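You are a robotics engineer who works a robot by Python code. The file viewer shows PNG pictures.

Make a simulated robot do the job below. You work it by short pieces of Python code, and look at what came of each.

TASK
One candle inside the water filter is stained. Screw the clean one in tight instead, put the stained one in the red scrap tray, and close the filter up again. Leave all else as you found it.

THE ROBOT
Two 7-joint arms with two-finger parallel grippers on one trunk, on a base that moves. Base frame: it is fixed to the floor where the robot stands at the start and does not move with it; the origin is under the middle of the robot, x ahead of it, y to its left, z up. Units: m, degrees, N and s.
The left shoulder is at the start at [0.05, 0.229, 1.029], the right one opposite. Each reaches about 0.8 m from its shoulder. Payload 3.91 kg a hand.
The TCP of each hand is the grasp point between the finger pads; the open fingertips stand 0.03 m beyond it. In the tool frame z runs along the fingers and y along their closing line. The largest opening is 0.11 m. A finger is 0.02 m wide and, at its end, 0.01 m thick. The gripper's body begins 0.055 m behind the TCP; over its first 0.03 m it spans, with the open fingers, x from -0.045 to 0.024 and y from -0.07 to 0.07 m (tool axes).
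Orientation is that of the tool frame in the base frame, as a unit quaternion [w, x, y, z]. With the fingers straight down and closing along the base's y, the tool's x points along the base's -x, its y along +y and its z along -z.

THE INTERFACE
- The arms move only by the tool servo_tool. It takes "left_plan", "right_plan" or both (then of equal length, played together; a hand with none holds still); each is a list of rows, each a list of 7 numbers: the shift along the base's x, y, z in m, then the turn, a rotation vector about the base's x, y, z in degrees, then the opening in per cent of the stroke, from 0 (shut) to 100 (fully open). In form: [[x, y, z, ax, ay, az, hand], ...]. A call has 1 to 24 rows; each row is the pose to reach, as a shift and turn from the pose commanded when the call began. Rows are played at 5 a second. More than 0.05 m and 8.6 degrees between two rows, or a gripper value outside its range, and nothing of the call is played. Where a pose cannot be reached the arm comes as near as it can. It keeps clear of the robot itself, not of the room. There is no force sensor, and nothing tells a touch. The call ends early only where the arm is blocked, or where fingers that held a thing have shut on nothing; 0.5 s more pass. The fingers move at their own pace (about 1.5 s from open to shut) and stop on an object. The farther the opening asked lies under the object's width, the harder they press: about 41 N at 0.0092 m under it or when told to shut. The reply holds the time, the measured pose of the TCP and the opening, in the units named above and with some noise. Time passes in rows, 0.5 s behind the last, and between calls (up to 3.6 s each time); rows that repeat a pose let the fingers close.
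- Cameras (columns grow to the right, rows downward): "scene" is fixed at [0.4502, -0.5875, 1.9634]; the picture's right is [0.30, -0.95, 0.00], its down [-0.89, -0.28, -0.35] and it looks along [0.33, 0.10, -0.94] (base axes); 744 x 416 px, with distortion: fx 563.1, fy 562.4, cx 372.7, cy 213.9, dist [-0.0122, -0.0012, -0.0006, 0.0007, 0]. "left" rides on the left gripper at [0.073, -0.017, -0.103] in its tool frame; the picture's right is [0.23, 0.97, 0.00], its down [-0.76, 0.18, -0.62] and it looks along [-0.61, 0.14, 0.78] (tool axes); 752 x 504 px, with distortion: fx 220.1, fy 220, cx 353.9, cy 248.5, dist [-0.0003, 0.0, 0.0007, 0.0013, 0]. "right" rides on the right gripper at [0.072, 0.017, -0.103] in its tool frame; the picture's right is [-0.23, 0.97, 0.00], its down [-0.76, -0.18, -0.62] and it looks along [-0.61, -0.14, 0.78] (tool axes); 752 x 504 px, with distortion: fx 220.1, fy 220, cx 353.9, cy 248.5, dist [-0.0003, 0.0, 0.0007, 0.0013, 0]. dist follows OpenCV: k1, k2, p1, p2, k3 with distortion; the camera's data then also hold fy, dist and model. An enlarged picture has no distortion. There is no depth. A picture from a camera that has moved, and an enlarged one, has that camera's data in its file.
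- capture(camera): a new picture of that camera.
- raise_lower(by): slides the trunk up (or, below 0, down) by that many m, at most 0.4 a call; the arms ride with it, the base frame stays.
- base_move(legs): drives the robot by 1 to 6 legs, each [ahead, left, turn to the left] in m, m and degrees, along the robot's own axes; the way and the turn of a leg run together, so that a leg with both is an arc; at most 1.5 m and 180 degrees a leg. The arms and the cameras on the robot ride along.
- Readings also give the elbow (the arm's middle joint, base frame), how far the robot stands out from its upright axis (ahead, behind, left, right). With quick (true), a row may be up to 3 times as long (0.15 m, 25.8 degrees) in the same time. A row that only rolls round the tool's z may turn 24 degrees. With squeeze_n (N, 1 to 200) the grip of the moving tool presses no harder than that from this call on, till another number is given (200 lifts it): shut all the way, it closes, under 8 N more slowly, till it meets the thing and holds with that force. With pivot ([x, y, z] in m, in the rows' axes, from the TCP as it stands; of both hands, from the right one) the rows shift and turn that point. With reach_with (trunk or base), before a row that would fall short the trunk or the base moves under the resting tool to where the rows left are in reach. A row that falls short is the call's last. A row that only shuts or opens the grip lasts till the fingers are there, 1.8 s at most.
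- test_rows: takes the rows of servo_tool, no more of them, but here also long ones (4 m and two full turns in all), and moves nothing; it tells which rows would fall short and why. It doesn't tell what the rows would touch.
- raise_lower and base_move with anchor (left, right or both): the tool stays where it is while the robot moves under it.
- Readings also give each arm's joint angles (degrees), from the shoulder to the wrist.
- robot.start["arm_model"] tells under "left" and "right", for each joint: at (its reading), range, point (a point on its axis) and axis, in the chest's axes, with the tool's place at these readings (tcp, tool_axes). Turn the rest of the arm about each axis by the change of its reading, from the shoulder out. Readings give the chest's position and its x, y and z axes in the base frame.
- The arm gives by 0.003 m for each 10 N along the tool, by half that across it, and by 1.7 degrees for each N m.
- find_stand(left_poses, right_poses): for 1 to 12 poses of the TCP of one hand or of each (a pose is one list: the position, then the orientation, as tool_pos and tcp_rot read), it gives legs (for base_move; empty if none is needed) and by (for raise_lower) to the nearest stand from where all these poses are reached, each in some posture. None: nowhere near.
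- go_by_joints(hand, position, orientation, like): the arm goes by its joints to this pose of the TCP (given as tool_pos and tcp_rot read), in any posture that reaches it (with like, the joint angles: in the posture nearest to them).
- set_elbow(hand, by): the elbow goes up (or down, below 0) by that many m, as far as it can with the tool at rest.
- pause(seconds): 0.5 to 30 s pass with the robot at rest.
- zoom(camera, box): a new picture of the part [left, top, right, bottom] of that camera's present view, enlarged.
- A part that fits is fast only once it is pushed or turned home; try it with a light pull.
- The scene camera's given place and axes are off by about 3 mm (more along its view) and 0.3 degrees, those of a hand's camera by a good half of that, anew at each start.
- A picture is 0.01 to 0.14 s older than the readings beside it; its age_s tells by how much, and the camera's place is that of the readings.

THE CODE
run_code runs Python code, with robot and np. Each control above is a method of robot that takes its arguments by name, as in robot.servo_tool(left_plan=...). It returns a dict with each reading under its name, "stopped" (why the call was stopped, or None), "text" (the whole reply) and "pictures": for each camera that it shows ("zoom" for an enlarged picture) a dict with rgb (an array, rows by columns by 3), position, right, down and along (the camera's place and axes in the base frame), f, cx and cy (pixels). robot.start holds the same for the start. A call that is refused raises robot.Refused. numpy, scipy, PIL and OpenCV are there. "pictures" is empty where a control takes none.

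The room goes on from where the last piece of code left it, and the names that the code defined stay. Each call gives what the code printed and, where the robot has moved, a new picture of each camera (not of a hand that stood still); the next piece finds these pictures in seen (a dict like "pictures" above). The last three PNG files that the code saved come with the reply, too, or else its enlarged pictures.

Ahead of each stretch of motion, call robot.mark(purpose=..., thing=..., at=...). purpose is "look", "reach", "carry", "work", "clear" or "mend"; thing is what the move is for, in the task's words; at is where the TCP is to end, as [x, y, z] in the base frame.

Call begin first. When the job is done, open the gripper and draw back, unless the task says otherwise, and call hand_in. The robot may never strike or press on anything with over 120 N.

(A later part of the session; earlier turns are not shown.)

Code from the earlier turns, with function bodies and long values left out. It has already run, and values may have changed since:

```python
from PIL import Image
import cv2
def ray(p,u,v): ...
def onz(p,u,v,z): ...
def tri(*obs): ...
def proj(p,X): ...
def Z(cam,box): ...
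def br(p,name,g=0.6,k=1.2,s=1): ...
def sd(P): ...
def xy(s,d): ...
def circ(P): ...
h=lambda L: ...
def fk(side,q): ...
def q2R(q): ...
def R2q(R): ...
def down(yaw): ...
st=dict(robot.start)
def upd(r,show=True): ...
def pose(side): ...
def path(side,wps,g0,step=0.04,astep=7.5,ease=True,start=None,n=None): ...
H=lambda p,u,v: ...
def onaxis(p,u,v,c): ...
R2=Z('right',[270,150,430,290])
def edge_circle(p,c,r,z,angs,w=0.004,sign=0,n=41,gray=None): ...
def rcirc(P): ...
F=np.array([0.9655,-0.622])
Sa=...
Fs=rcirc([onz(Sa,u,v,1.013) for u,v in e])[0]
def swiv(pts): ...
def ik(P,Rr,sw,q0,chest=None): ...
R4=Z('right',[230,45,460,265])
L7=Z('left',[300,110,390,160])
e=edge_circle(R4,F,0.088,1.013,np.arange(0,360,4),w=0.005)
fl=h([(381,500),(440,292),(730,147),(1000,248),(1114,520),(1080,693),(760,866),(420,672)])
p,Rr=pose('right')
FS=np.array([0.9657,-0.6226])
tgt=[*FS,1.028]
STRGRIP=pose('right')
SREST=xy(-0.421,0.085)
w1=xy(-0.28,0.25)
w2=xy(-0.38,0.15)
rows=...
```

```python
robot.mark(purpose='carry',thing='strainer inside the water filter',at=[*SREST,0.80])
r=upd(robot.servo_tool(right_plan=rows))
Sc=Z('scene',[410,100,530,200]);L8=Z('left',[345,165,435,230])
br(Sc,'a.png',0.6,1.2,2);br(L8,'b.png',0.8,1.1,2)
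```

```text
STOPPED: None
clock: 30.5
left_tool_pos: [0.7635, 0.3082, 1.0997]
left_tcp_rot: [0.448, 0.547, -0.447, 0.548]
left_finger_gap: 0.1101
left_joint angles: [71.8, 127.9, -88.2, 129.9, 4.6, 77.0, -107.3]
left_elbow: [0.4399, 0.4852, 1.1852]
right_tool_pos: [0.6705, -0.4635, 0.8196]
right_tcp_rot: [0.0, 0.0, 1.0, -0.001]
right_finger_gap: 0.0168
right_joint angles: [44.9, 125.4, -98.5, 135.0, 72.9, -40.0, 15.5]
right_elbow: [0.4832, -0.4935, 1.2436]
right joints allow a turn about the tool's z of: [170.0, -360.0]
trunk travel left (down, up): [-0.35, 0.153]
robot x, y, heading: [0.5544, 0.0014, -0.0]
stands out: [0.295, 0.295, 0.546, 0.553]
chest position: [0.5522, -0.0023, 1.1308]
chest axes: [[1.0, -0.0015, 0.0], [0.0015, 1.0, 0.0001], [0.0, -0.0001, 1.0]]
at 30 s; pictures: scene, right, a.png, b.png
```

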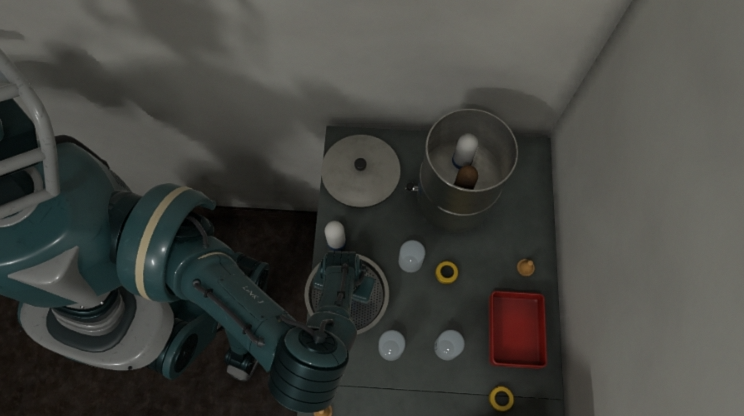

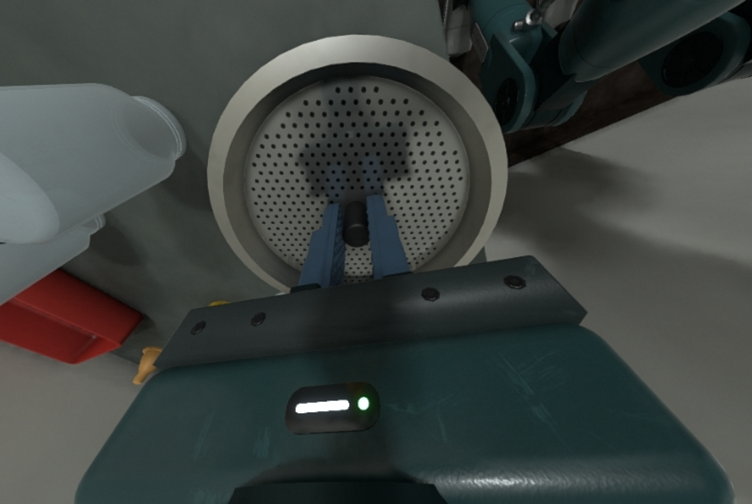

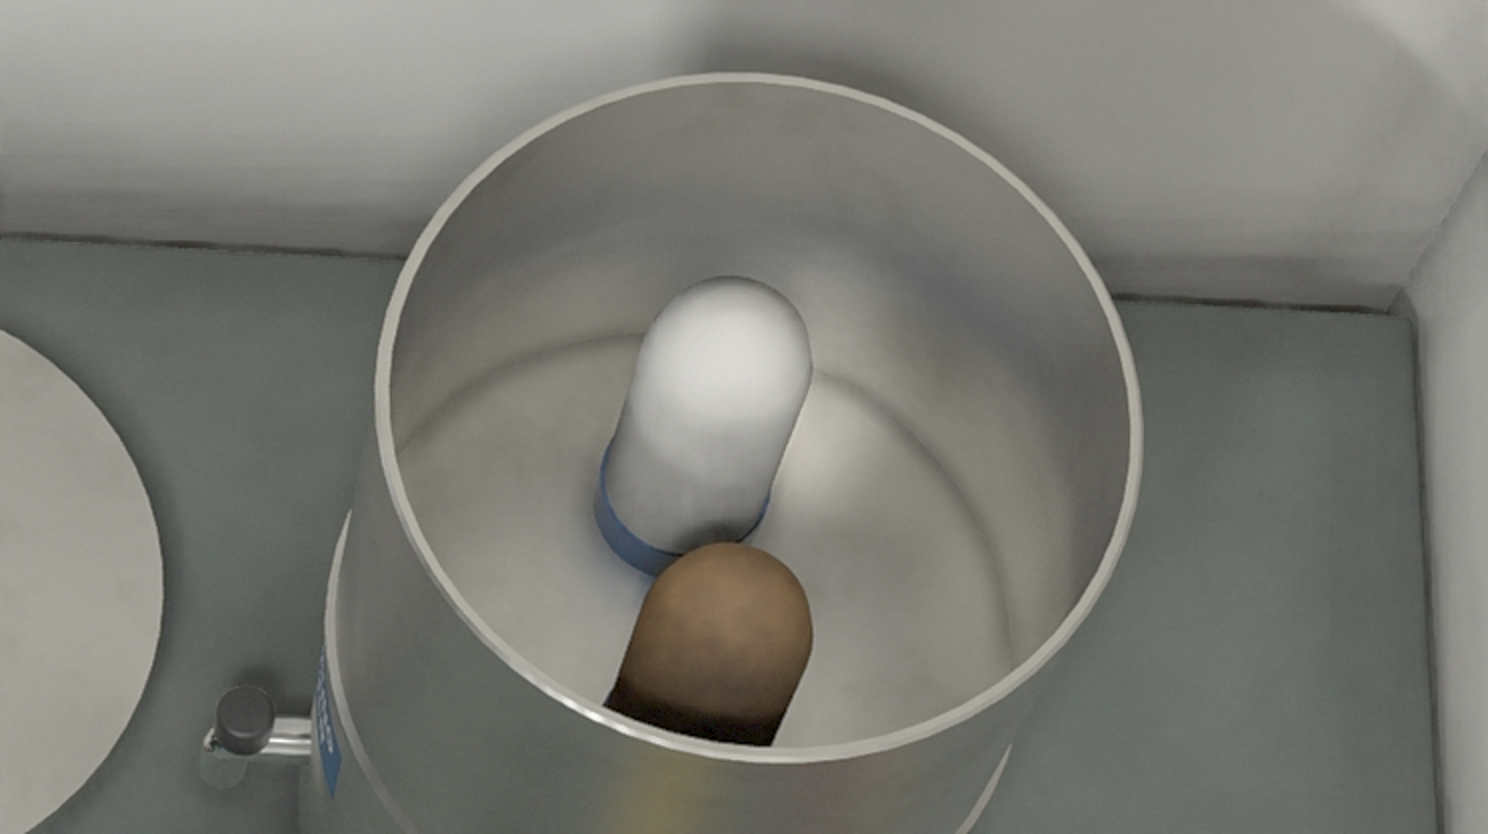

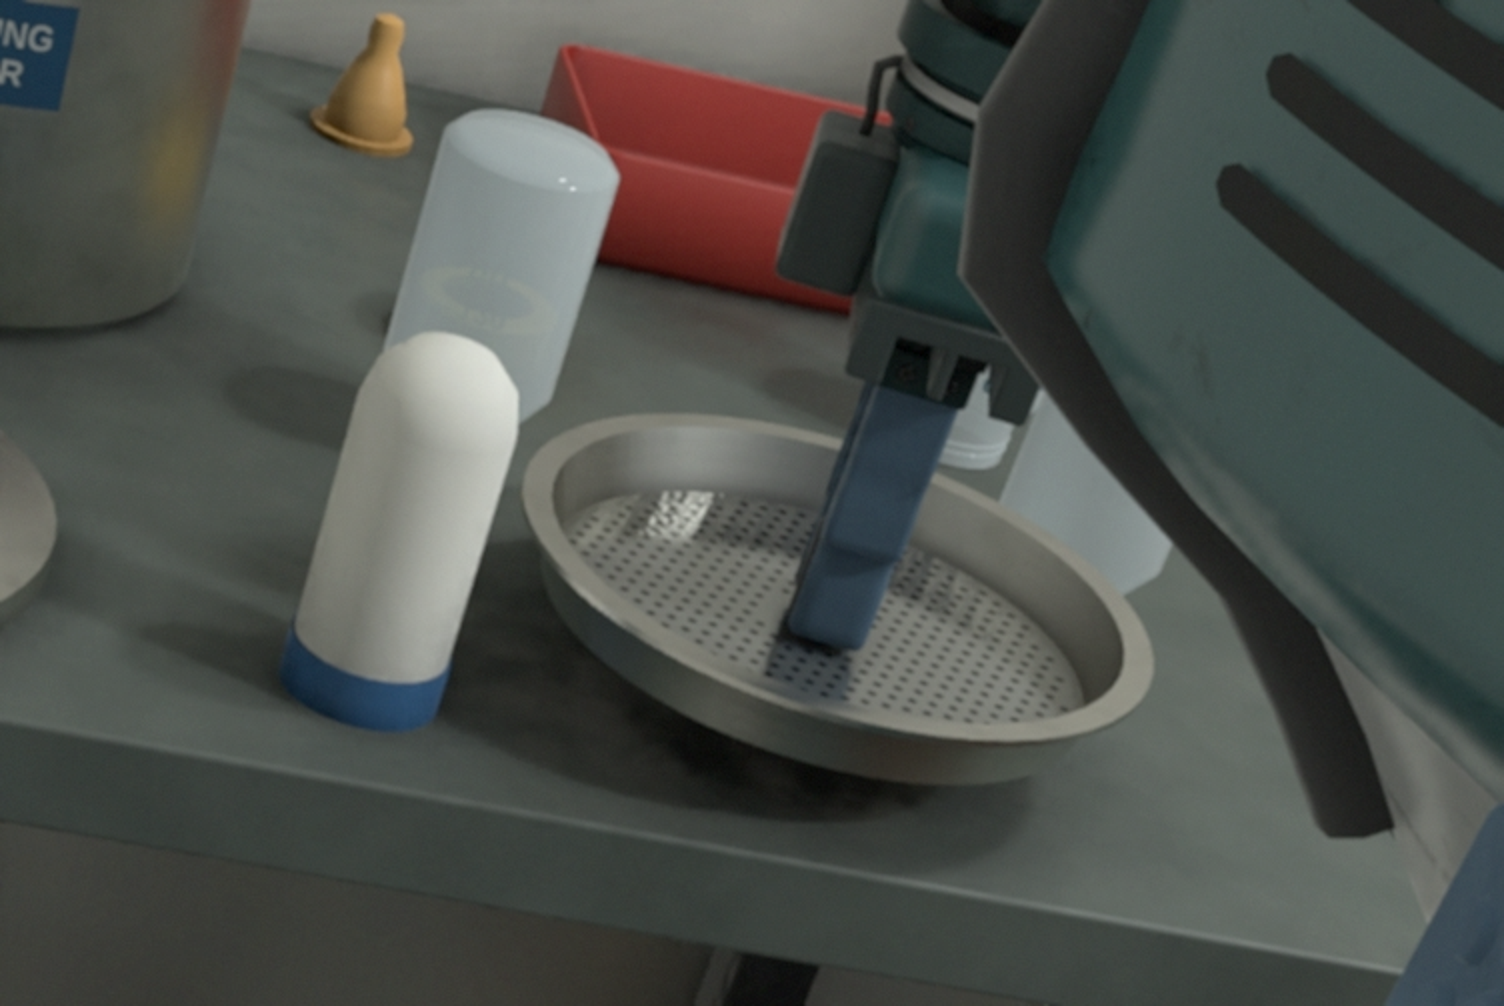

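```python
p,_=pose('right');c=p[:2]+[0.002,0]
n=np.array(L8['position'][:2])-c;n/=np.linalg.norm(n)
for z in (0.803,):print('flange front pred',proj(L8,[*(c+n*0.088),z])*2)
for z in (0.778,0.78,0.782):print('bottom front pred',z,proj(L8,[*(c+n*0.08),z])*2)
e=edge_circle(Sc,Fs,0.085,1.009,np.arange(0,360,5),w=0.002,sign=-1)
for z in (1.009,):print('rim',z,rcirc([onz(Sc,u,v,z) for u,v in e]))
for z in (0.95,0.96,0.97):
    a=onz(*H(Sc,724,361),z);b=onz(*H(Sc,725,627),z);print(z,a,b,(a+b)/2,np.linalg.norm(a-b))
fl=h([(402,450),(500,367),(630,333),(820,372),(930,450),(990,550),(1012,660)])
for z in (0.87,0.88,0.89):print('floor',z,circ([onz(Sc,u,v,z) for u,v in fl]))
```

```text
flange front pred [[770.6875 702.2081]]
bottom front pred 0.778 [[743.2603 774.5126]]
bottom front pred 0.78 [[745.8051 767.8039]]
bottom front pred 0.782 [[748.357  761.0764]]
rim 1.009 (array([ 0.9686, -0.6199]), np.float64(0.08703994394000734), np.float64(4.796474961705885e-05), 21)
0.95 [ 1.0104 -0.6109  0.95  ] [ 0.9421 -0.6284  0.95  ] [ 0.9763 -0.6197  0.95  ] 0.07050603735576809
0.96 [ 1.0049 -0.6107  0.96  ] [ 0.9373 -0.628   0.96  ] [ 0.9711 -0.6194  0.96  ] 0.06981029986459217
0.97 [ 0.9994 -0.6105  0.97  ] [ 0.9324 -0.6276  0.97  ] [ 0.9659 -0.619   0.97  ] 0.06911456237341633
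floor 0.87 (array([ 0.9759, -0.6198]), np.float64(0.08554882076347346), np.float64(0.00038071108757612126))
floor 0.88 (array([ 0.9711, -0.6195]), np.float64(0.08476640974495928), np.float64(0.0003772291862813292))
floor 0.89 (array([ 0.9663, -0.6192]), np.float64(0.08398399872645802), np.float64(0.00037374728498649096))
at 30 s; pictures: none, as the robot has not moved
```

```python
def ov(p,circles,name,g=0.8,k=1.1,s=2,pts=()):
    im=np.clip((p['rgb']/255.)**g*255*k,0,255).astype(np.uint8);im=cv2.resize(im,None,fx=s,fy=s,interpolation=cv2.INTER_CUBIC)
    cols=[(255,0,0),(0,255,0),(255,255,0),(0,255,255),(255,0,255),(255,128,0)]
    for i,(c,r_,z) in enumerate(circles):
        a=np.radians(np.arange(0,360,4));uv=(proj(p,np.c_[c[0]+r_*np.cos(a),c[1]+r_*np.sin(a),np.full(len(a),z)])+.5)*s-.5
        for u,v in uv: cv2.circle(im,(int(round(u)),int(round(v))),1,cols[i%6],-1)
    for X in pts:
        u,v=(proj(p,X)[0]+.5)*s-.5;cv2.drawMarker(im,(int(round(u)),int(round(v))),(255,0,0),0,12,1)
    Image.fromarray(im).save(name)
ov(L8,[(c,0.088,0.8025),(c,0.078,0.784)],'a.png')
```

```text
at 30 s; pictures: a.png
```

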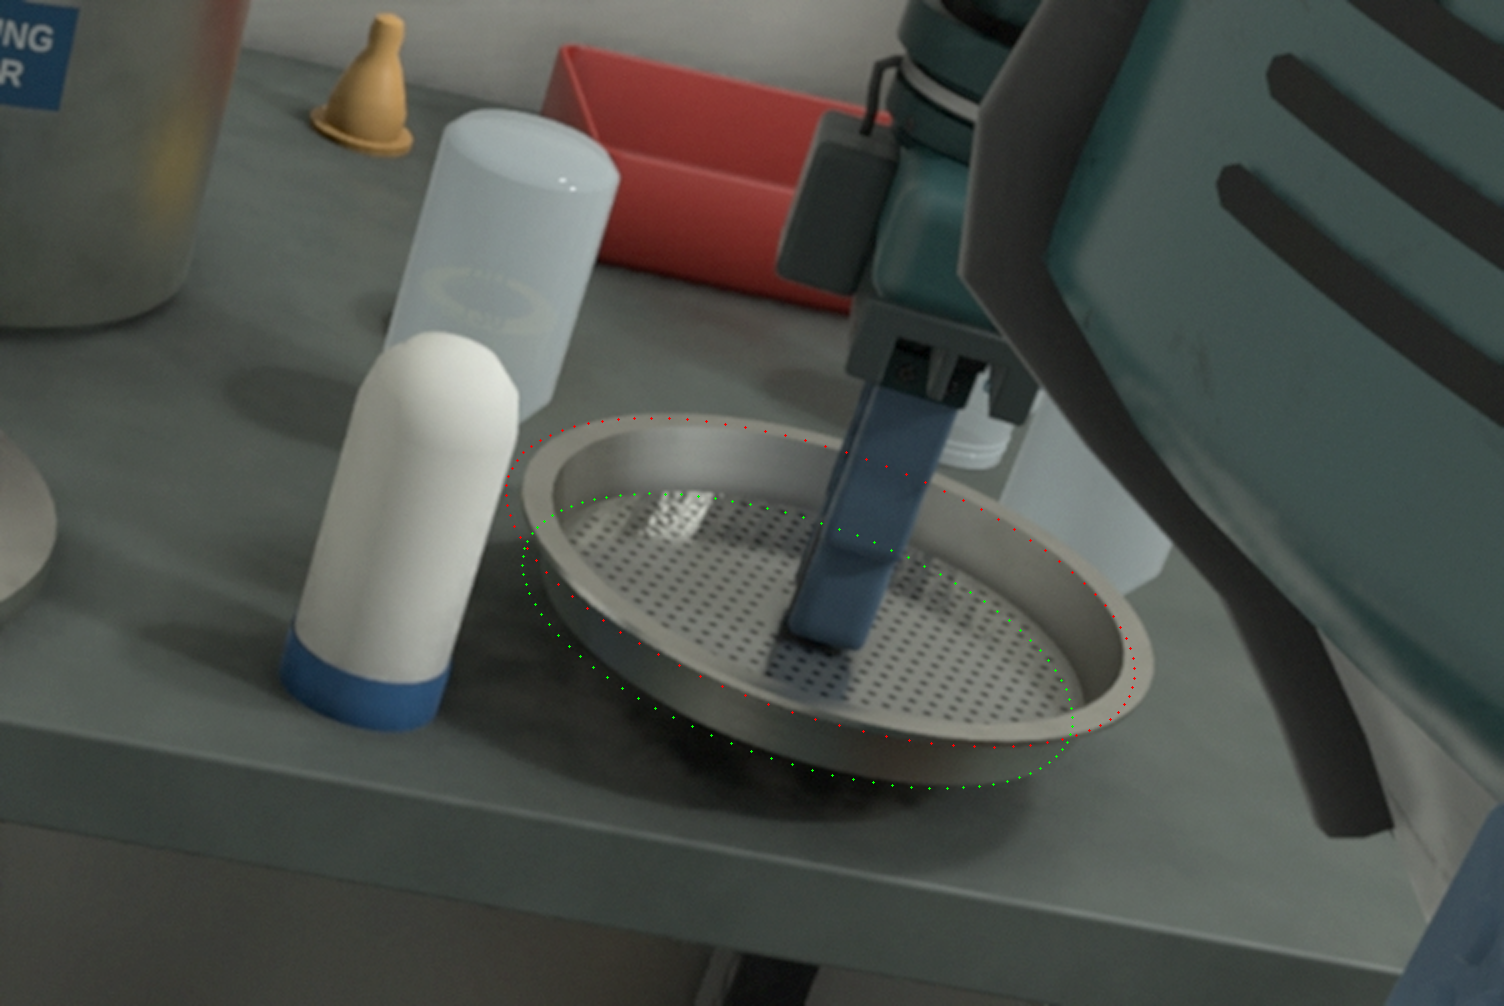

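```python
rows=[[0,0,-0.017,0,0,0,0],[0,0,-0.025,0,0,0,0],[0,0,-0.025,0,0,0,35]]
t=robot.test_rows(right_plan=rows)['text'];print(t);assert t.startswith('every')
r=upd(robot.servo_tool(right_plan=rows),False);print(st['right_tool_pos'],st['right_tcp_rot'],st['right_finger_gap'],r['stopped'])
STRREST=pose('right')
def intool(p,u,v,P,Rr,x=0.01):
    o,d=ray(p,u,v);o=Rr.inv().apply(o-P);d=Rr.inv().apply(d);return o+d*(x-o[0])/d[0]
P2=np.array([0.9672,-0.6175,1.0635]);Q2=q2R([0.001,0.002,1.0,0.002])
for uv in [(544,148),(605,145),(632,209),(668,209),(705,280),(751,356),(612,438)]:print(uv,intool(R2,*uv,P2,Q2))
for uv in [(238,213),(190,228),(163,303),(128,317),(97,390),(46,502)]:print(uv,intool(R2,*uv,P2,Q2))
R6=Z('right',[240,170,480,310]);br(R6,'a.png',0.6,1.2,2)
```

```text
every row is in reach
[0.6708, -0.4628, 0.7946] [0.0, 0.0, 1.0, -0.001] 0.0385 None
(544, 148) [0.01   0.0293 0.0303]
(605, 145) [0.01   0.0392 0.0265]
(632, 209) [0.01   0.0385 0.0038]
(668, 209) [0.01   0.0432 0.0019]
(705, 280) [ 0.01    0.0429 -0.017 ]
(751, 356) [ 0.01    0.0432 -0.0327]
(612, 438) [ 0.01    0.0259 -0.0418]
(238, 213) [ 0.01   -0.0281  0.0302]
(190, 228) [ 0.01   -0.0373  0.0282]
(163, 303) [ 0.01   -0.0366  0.0034]
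(128, 317) [ 0.01   -0.0421  0.0012]
(97, 390) [ 0.01   -0.0418 -0.0168]
(46, 502) [ 0.01   -0.0419 -0.0377]
at 31 s; pictures: scene, right, a.png
```

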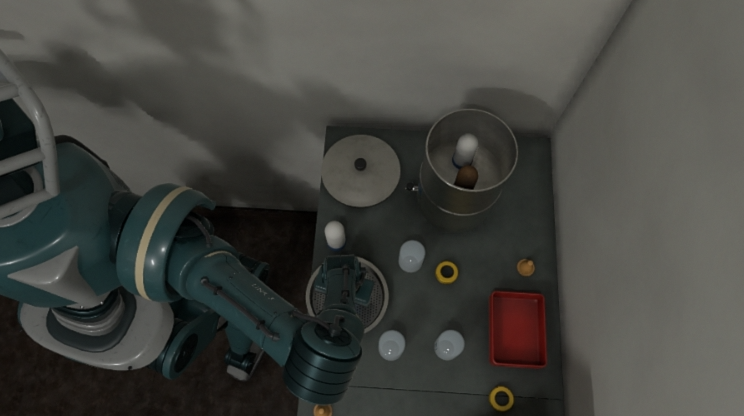

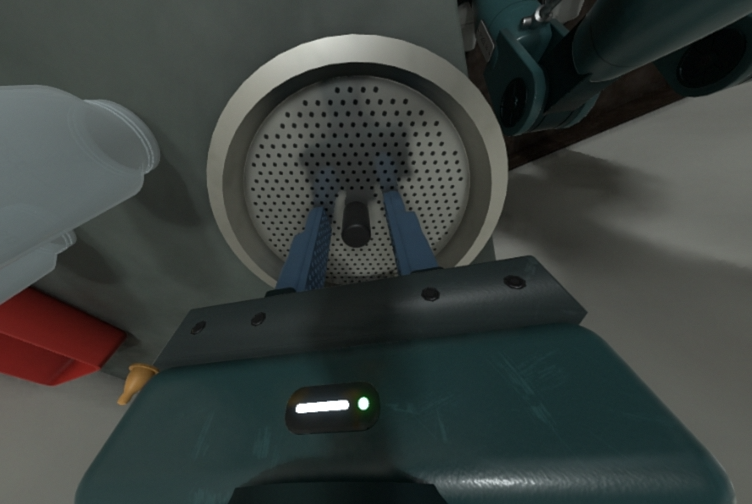

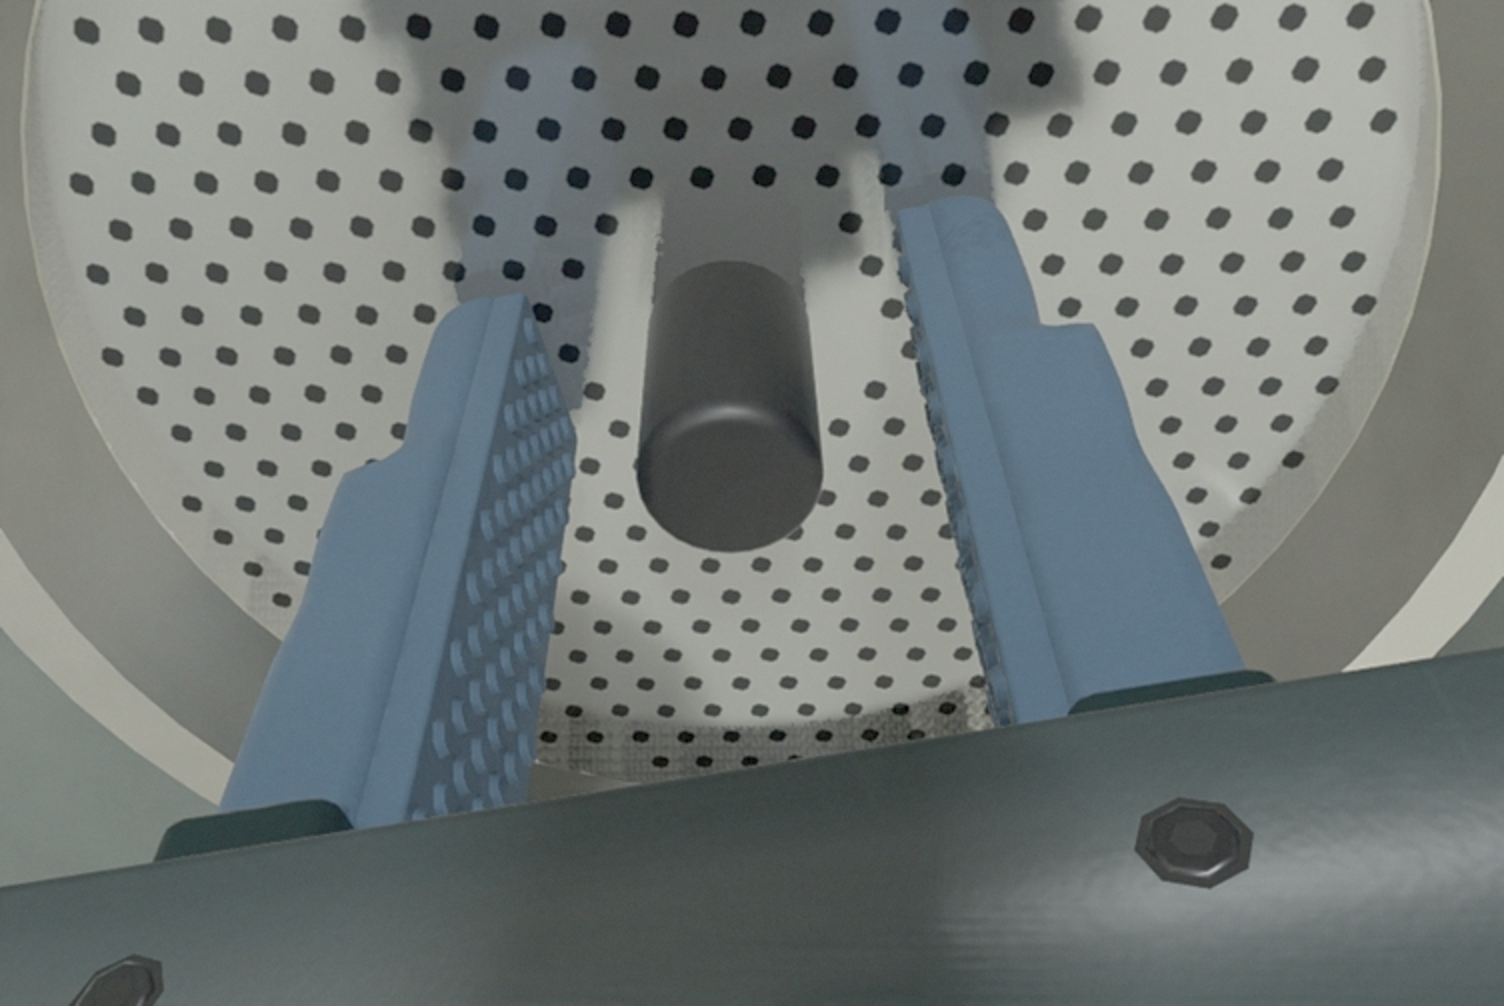

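```python
STRPIC=seen['right']
K=np.array([0.932,-0.6305])
p,_=pose('right')
tgt=[*K,1.06]
rows=path('right',[([*p[:2],0.89],down(-8),38),([*xy(-0.35,0.17),1.0],down(-60),45),([*xy(-0.26,0.26),1.075],down(-120),52),(tgt,down(-166),55)],35,step=0.035,astep=8.2)
t=robot.test_rows(right_plan=rows)['text'];print(len(rows),t);assert t.startswith('every')
robot.mark(purpose='reach',thing='stained candle',at=[*K,0.97])
r=upd(robot.servo_tool(right_plan=rows))
R7=Z('right',[215,-5,495,250]);br(R7,'a.png',0.6,1.2,2)
```

```text
23 every row is in reach
STOPPED: None
clock: 36.5
left_tool_pos: [0.7634, 0.3083, 1.0996]
left_tcp_rot: [0.447, 0.547, -0.447, 0.548]
left_finger_gap: 0.1101
left_joint angles: [71.8, 127.9, -88.2, 129.9, 4.6, 77.0, -107.3]
left_elbow: [0.4399, 0.4852, 1.1852]
right_tool_pos: [0.9316, -0.6313, 1.0596]
right_tcp_rot: [-0.001, 0.993, 0.122, 0.0]
right_finger_gap: 0.0607
right_joint angles: [-17.8, 127.7, -15.0, 66.5, 138.4, -77.5, 137.7]
right_elbow: [0.6786, -0.4779, 1.3034]
right joints allow a turn about the tool's z of: [40.0, -320.0]
trunk travel left (down, up): [-0.35, 0.153]
robot x, y, heading: [0.5544, 0.0014, -0.0]
stands out: [0.481, 0.295, 0.546, 0.689]
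chest position: [0.5521, -0.0022, 1.1307]
chest axes: [[1.0, -0.0015, 0.0001], [0.0015, 1.0, 0.0001], [-0.0001, -0.0001, 1.0]]
Traceback (most recent call last):
  File "code29", line 10, in <module>
    R7=Z('right',[215,-5,495,250]);br(R7,'a.png',0.6,1.2,2)
  File "code2", line 28, in Z
    def Z(cam,box): return robot.zoom(camera=cam,box=box)['pictures']['zoom']
                           ~~~~~~~~~~^^^^^^^^^^^^^^^^^^^^
Refused: -5 is not a number from 0 to 504
at 36 s; pictures: scene, right
```

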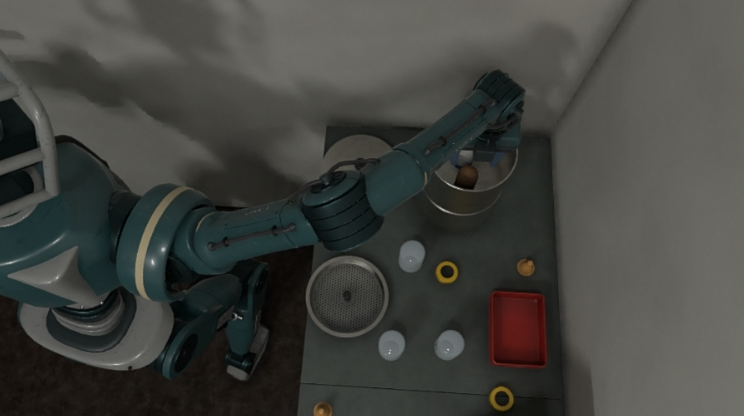

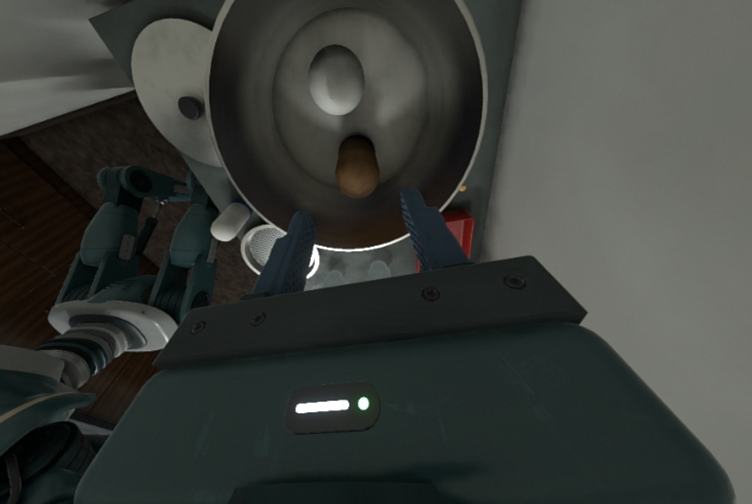

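```python
S7=seen['right'];P7=pose('right')
R7=Z('right',[190,0,510,260]);br(R7,'a.png',0.55,1.2,2)
R8=Z('right',[300,122,415,206]);br(R8,'b.png',0.5,1.3,2)
```

```text
at 36 s; pictures: a.png, b.png
```

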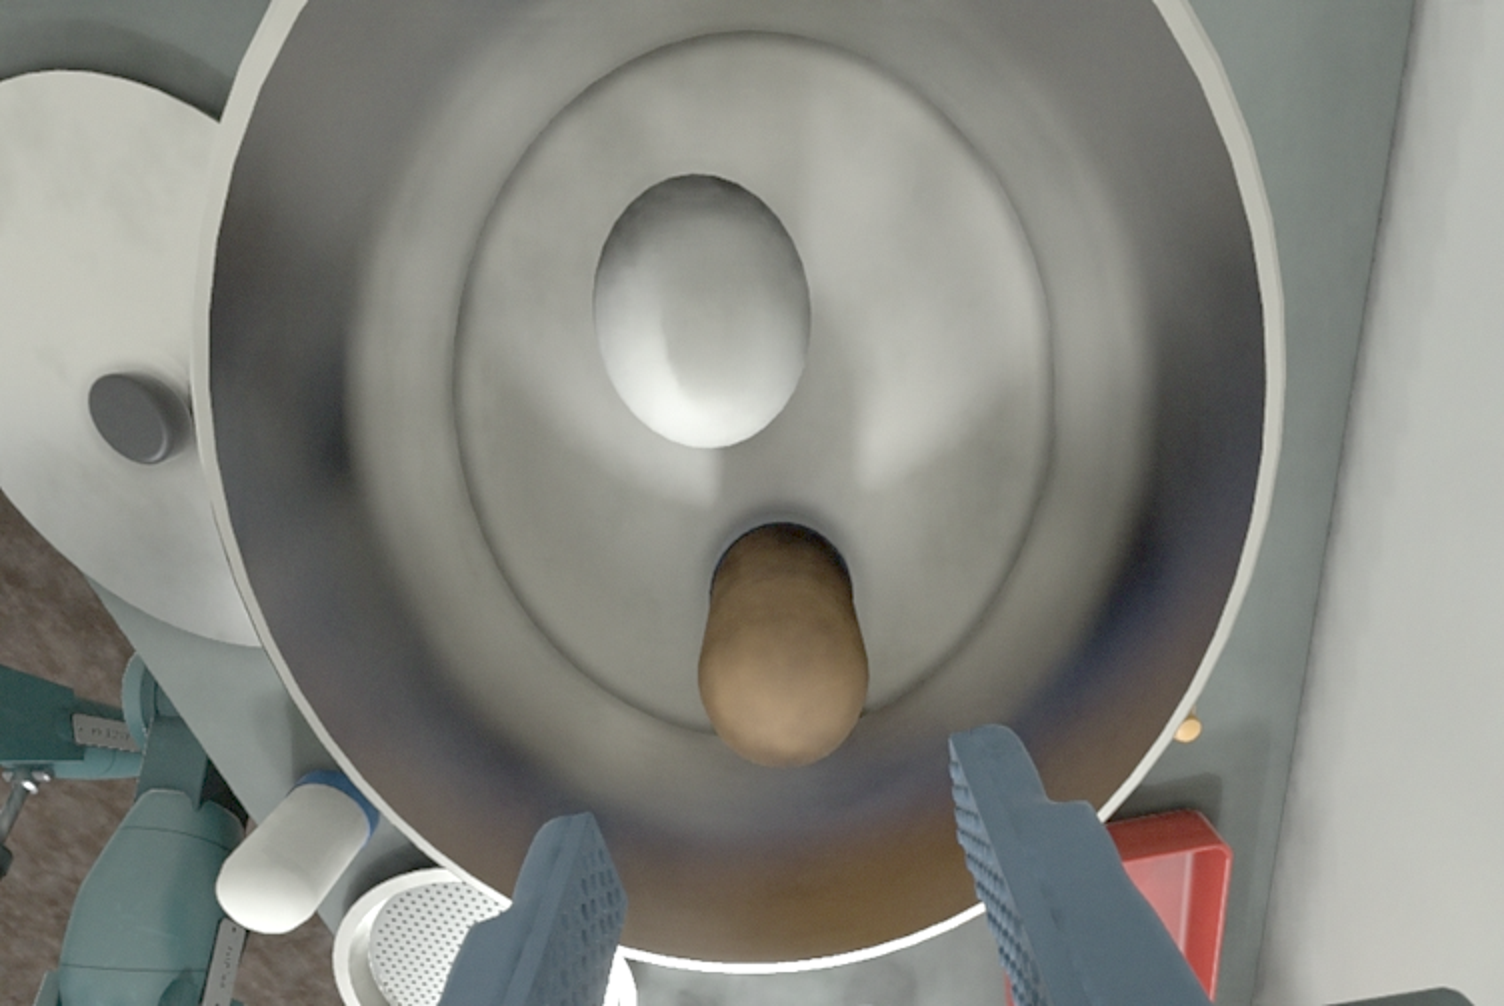

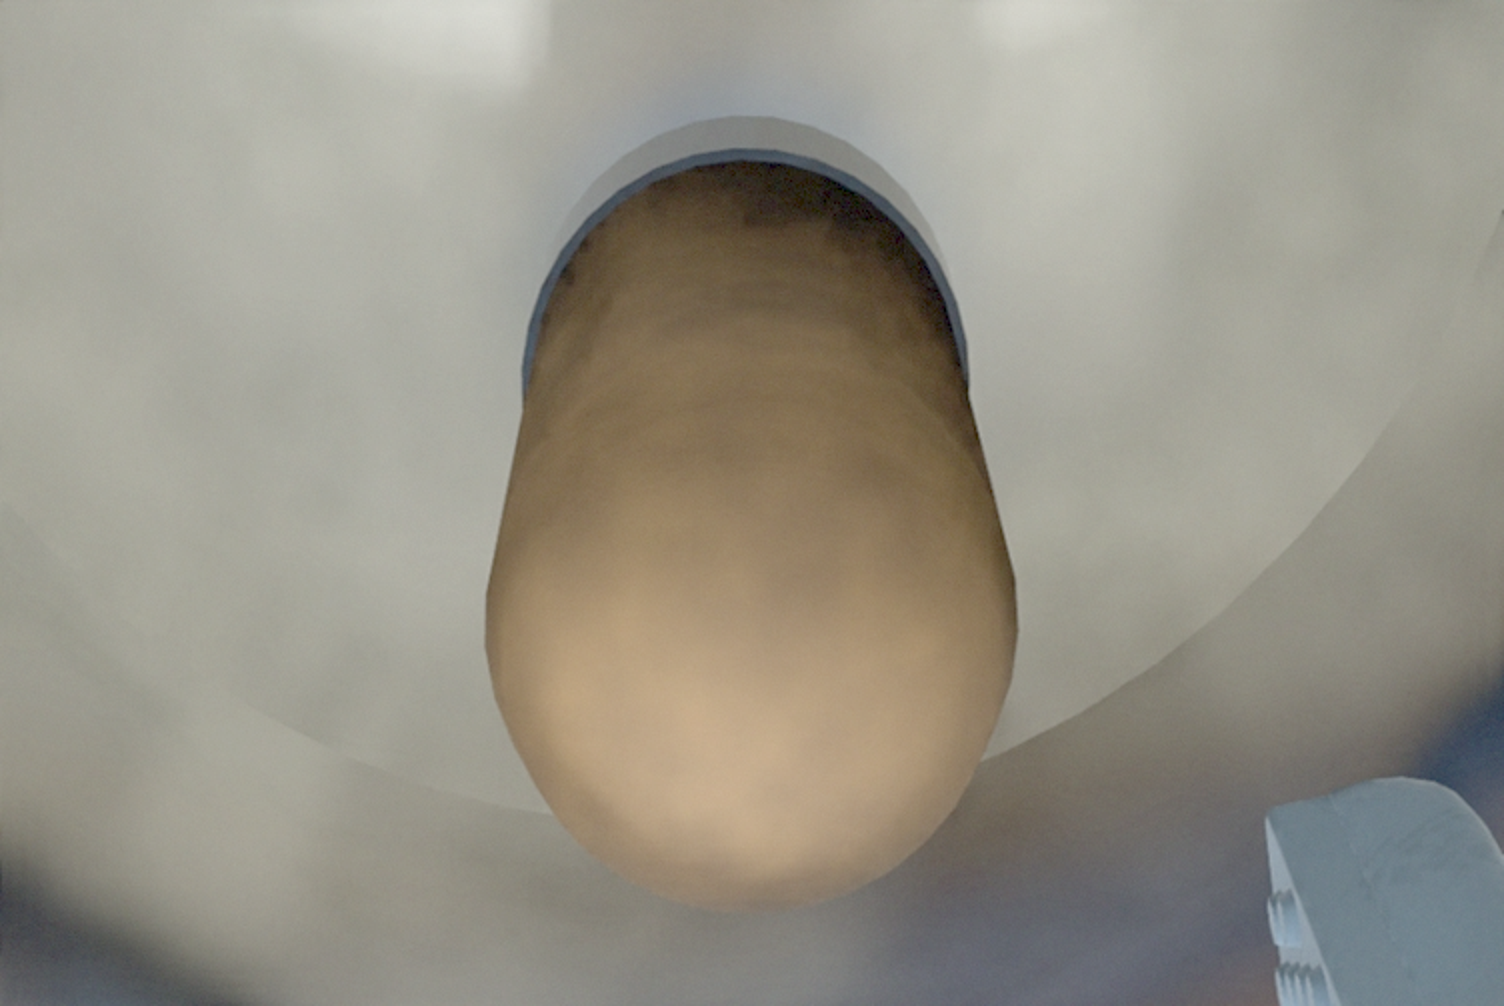

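```python
e=edge_circle(R7,F,0.0843,1.009,np.arange(0,360,4),w=0.003,sign=1)
for z in (1.007,1.009,1.011):print('rim in',z,rcirc([onz(R7,u,v,z) for u,v in e]))
fl=h([(454,385),(500,200),(600,80),(745,30),(900,82),(1010,210),(1054,390),(1010,575),(900,693),(620,694),(500,567)])
for z in (0.88,0.885,0.89):print('floor',z,circ([onz(R7,u,v,z) for u,v in fl]))
wh=h([(594,305),(620,213),(697,173),(780,222),(811,315),(785,402),(707,448),(622,398)])
for z in (0.96,0.965,0.97):print('white',z,circ([onz(R7,u,v,z) for u,v in wh]))
for z in (0.96,0.965,0.97):
    a=onz(*H(R8,485,620),z);b=onz(*H(R8,1018,612),z);print('brown',z,(a+b)/2,np.linalg.norm(a-b))
bl=h([(523,370),(548,275),(620,190),(748,148),(870,188),(940,270),(968,365)])
for z in (0.895,0.9):print('blue top',z,circ([onz(R8,u,v,z) for u,v in bl]))
bb=h([(575,208),(640,146),(748,115),(850,145),(920,210)])
for z in (0.882,0.886):print('blue bot',z,circ([onz(R8,u,v,z) for u,v in bb]))
```

```text
rim in 1.007 (array([ 0.9665, -0.6241]), np.float64(0.0854679348164894), np.float64(0.00042456705049647976), 44)
rim in 1.009 (array([ 0.967 , -0.6242]), np.float64(0.08436226942429587), np.float64(0.0004190745918872102), 44)
rim in 1.011 (array([ 0.9675, -0.6243]), np.float64(0.08325660403210462), np.float64(0.0004135821332779338), 44)
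floor 0.88 (array([ 0.9664, -0.6261]), np.float64(0.08410000825431858), np.float64(0.00047112293063263213))
floor 0.885 (array([ 0.967 , -0.6262]), np.float64(0.08260675526684103), np.float64(0.00046275782177908033))
floor 0.89 (array([ 0.9677, -0.6263]), np.float64(0.08111350227937716), np.float64(0.0004543927129255111))
white 0.96 (array([ 1.0001, -0.617 ]), np.float64(0.020547629135077045), np.float64(0.0001427467848715327))
white 0.965 (array([ 1.0002, -0.6173]), np.float64(0.020038015317239664), np.float64(0.0001392064380245126))
white 0.97 (array([ 1.0003, -0.6176]), np.float64(0.019528401499394433), np.float64(0.00013566609117748846))
brown 0.96 [ 0.9332 -0.634   0.96  ] 0.04106081694431653
brown 0.965 [ 0.935  -0.6339  0.965 ] 0.04004244350819759
brown 0.97 [ 0.9368 -0.6338  0.97  ] 0.03902407007207854
blue top 0.895 (array([ 0.9315, -0.6343]), np.float64(0.02151711773623217), np.float64(5.082822873171125e-05))
blue top 0.9 (array([ 0.9329, -0.6342]), np.float64(0.021113570891953395), np.float64(4.9874961126140187e-05))
blue bot 0.882 (array([ 0.932 , -0.6344]), np.float64(0.021338754799633656), np.float64(5.017621119200967e-05))
blue bot 0.886 (array([ 0.933 , -0.6344]), np.float64(0.021033479337581127), np.float64(4.945838270563811e-05))
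at 36 s; pictures: none, as the robot has not moved
```

```python
F=np.array([0.9663,-0.6235]);K=np.array([0.9328,-0.6318])
tgt=[*K,0.968]
rows=path('right',[([*K,1.02],down(-176),52),(tgt,down(-186),48)],55,step=0.028)
t=robot.test_rows(right_plan=rows)['text'];print(len(rows),t);assert t.startswith('every')
r=upd(robot.servo_tool(right_plan=rows))
R9=Z('right',[250,135,470,300]);br(R9,'a.png',0.5,1.3,2)
p,Rr=pose('right')
ov(R9,[(p[:2],0.02,0.961),(p[:2],0.0212,0.899)],'a.png',0.5,1.3)
L9=Z('left',[305,60,405,150])
br(L9,'b.png',0.9,1.1,1)
```

```text
5 every row is in reach
STOPPED: None
clock: 38.0
left_tool_pos: [0.7635, 0.3083, 1.0997]
left_tcp_rot: [0.448, 0.547, -0.448, 0.547]
left_finger_gap: 0.1101
left_joint angles: [71.9, 127.9, -88.1, 129.9, 4.7, 77.0, -107.2]
left_elbow: [0.439, 0.4849, 1.1831]
right_tool_pos: [0.932, -0.6308, 0.969]
right_tcp_rot: [0.004, 0.999, -0.052, -0.001]
right_finger_gap: 0.0524
right_joint angles: [-26.3, 125.4, -17.5, 71.4, 140.6, -63.5, 157.6]
right_elbow: [0.6982, -0.4874, 1.2774]
right joints allow a turn about the tool's z of: [20.0, -340.0]
trunk travel left (down, up): [-0.35, 0.153]
robot x, y, heading: [0.5544, 0.0014, -0.0]
stands out: [0.48, 0.295, 0.546, 0.686]
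chest position: [0.5522, -0.0022, 1.1303]
chest axes: [[1.0, -0.0015, 0.0], [0.0015, 1.0, 0.0], [0.0, 0.0, 1.0]]
at 38 s; pictures: scene, right, a.png, b.png
```

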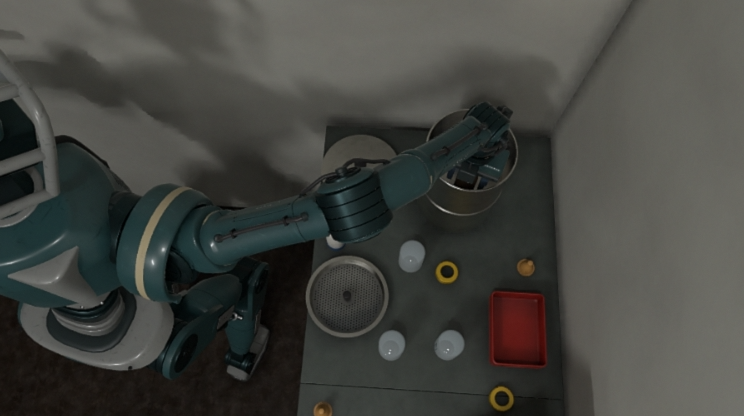

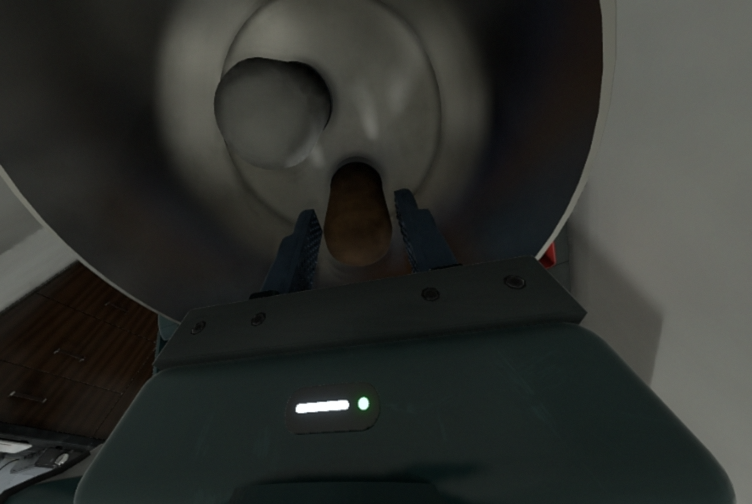

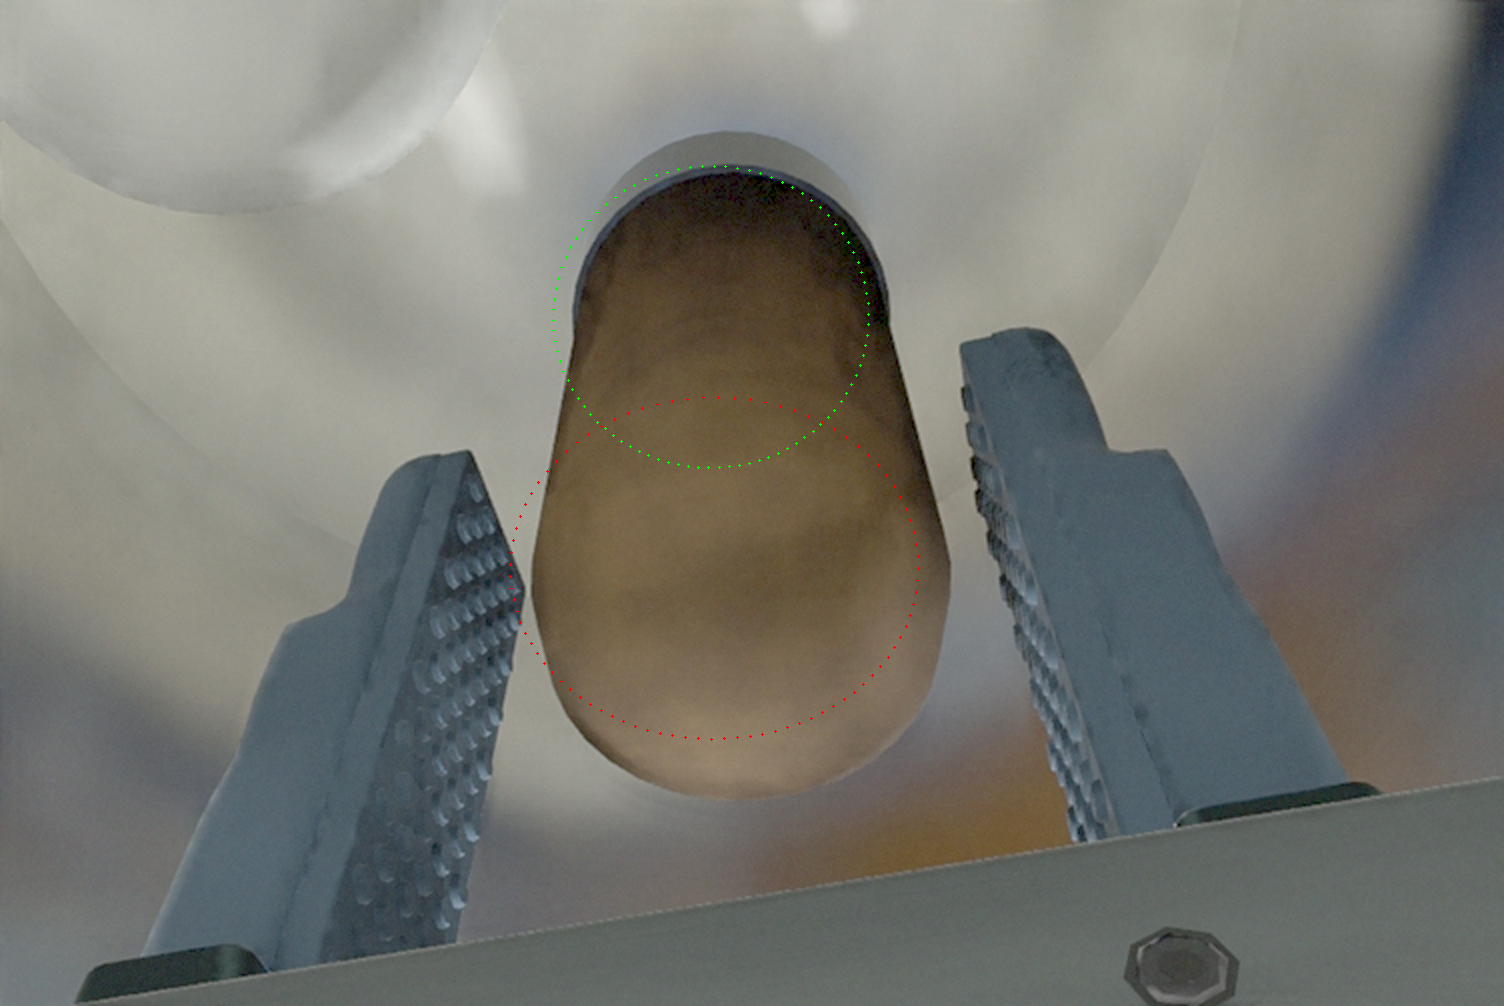

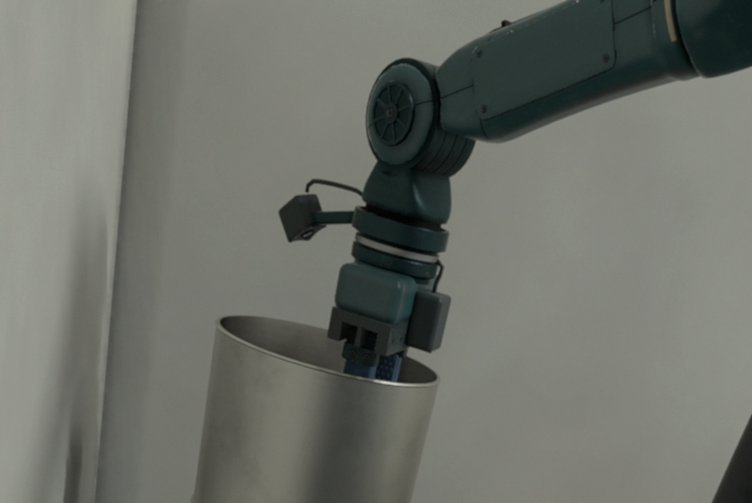

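```python
p,Rr=pose('right');K=np.array([0.9322,-0.6325])
d=np.r_[K-p[:2],0];rv=(down(-186)*Rr.inv()).as_rotvec(degrees=True)*0.7;print(d,rv)
r=upd(robot.servo_tool(right_plan=[[*d,*rv,43],[*d,*rv,0]]),False);print(st['right_tool_pos'],st['right_tcp_rot'],st['right_finger_gap'],r['stopped'])
G0=Z('right',[250,135,470,300]);PG0=pose('right')
assert 0.035<st['right_finger_gap']<0.043
robot.mark(purpose='work',thing='stained candle',at=[*K,0.972])
rows=[[0,0,0,0,0,a,0] for a in (5,13,24,36,48,60)]
r=upd(robot.servo_tool(right_plan=rows))
G1=Z('right',[250,135,470,300]);PG1=pose('right')
def side(ps,name,g=0.5,k=1.3):
    Image.fromarray(np.hstack([np.clip((p['rgb']/255.)**g*255*k,0,255).astype(np.uint8) for p in ps])).save(name)
side([G0,G1],'a.png')
Sd=Z('scene',[410,100,530,200]);side([Sc,Sd],'b.png',0.6,1.2)
```

```text
[ 0.0002 -0.0017  0.    ] [ 0.3161 -0.0969 -0.0285]
[0.9339, -0.6325, 0.9684] [-0.002, 0.999, -0.051, 0.002] 0.0397 None
STOPPED: None
clock: 40.7
left_tool_pos: [0.7636, 0.3087, 1.0995]
left_tcp_rot: [0.447, 0.547, -0.447, 0.548]
left_finger_gap: 0.1101
left_joint angles: [71.9, 127.9, -88.1, 129.9, 4.7, 77.0, -107.2]
left_elbow: [0.439, 0.4849, 1.1831]
right_tool_pos: [0.9337, -0.6321, 0.9687]
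right_tcp_rot: [-0.004, 0.891, 0.453, 0.001]
right_finger_gap: 0.0397
right_joint angles: [-23.3, 117.4, -8.7, 70.4, 127.8, -70.1, 103.0]
right_elbow: [0.6758, -0.5057, 1.2509]
right joints allow a turn about the tool's z of: [80.0, -280.0]
trunk travel left (down, up): [-0.35, 0.153]
robot x, y, heading: [0.5544, 0.0014, -0.0]
stands out: [0.464, 0.295, 0.546, 0.682]
chest position: [0.5524, -0.0019, 1.1304]
chest axes: [[1.0, -0.0014, -0.0002], [0.0014, 1.0, -0.0004], [0.0002, 0.0004, 1.0]]
at 41 s; pictures: scene, right, left, a.png, b.png
```

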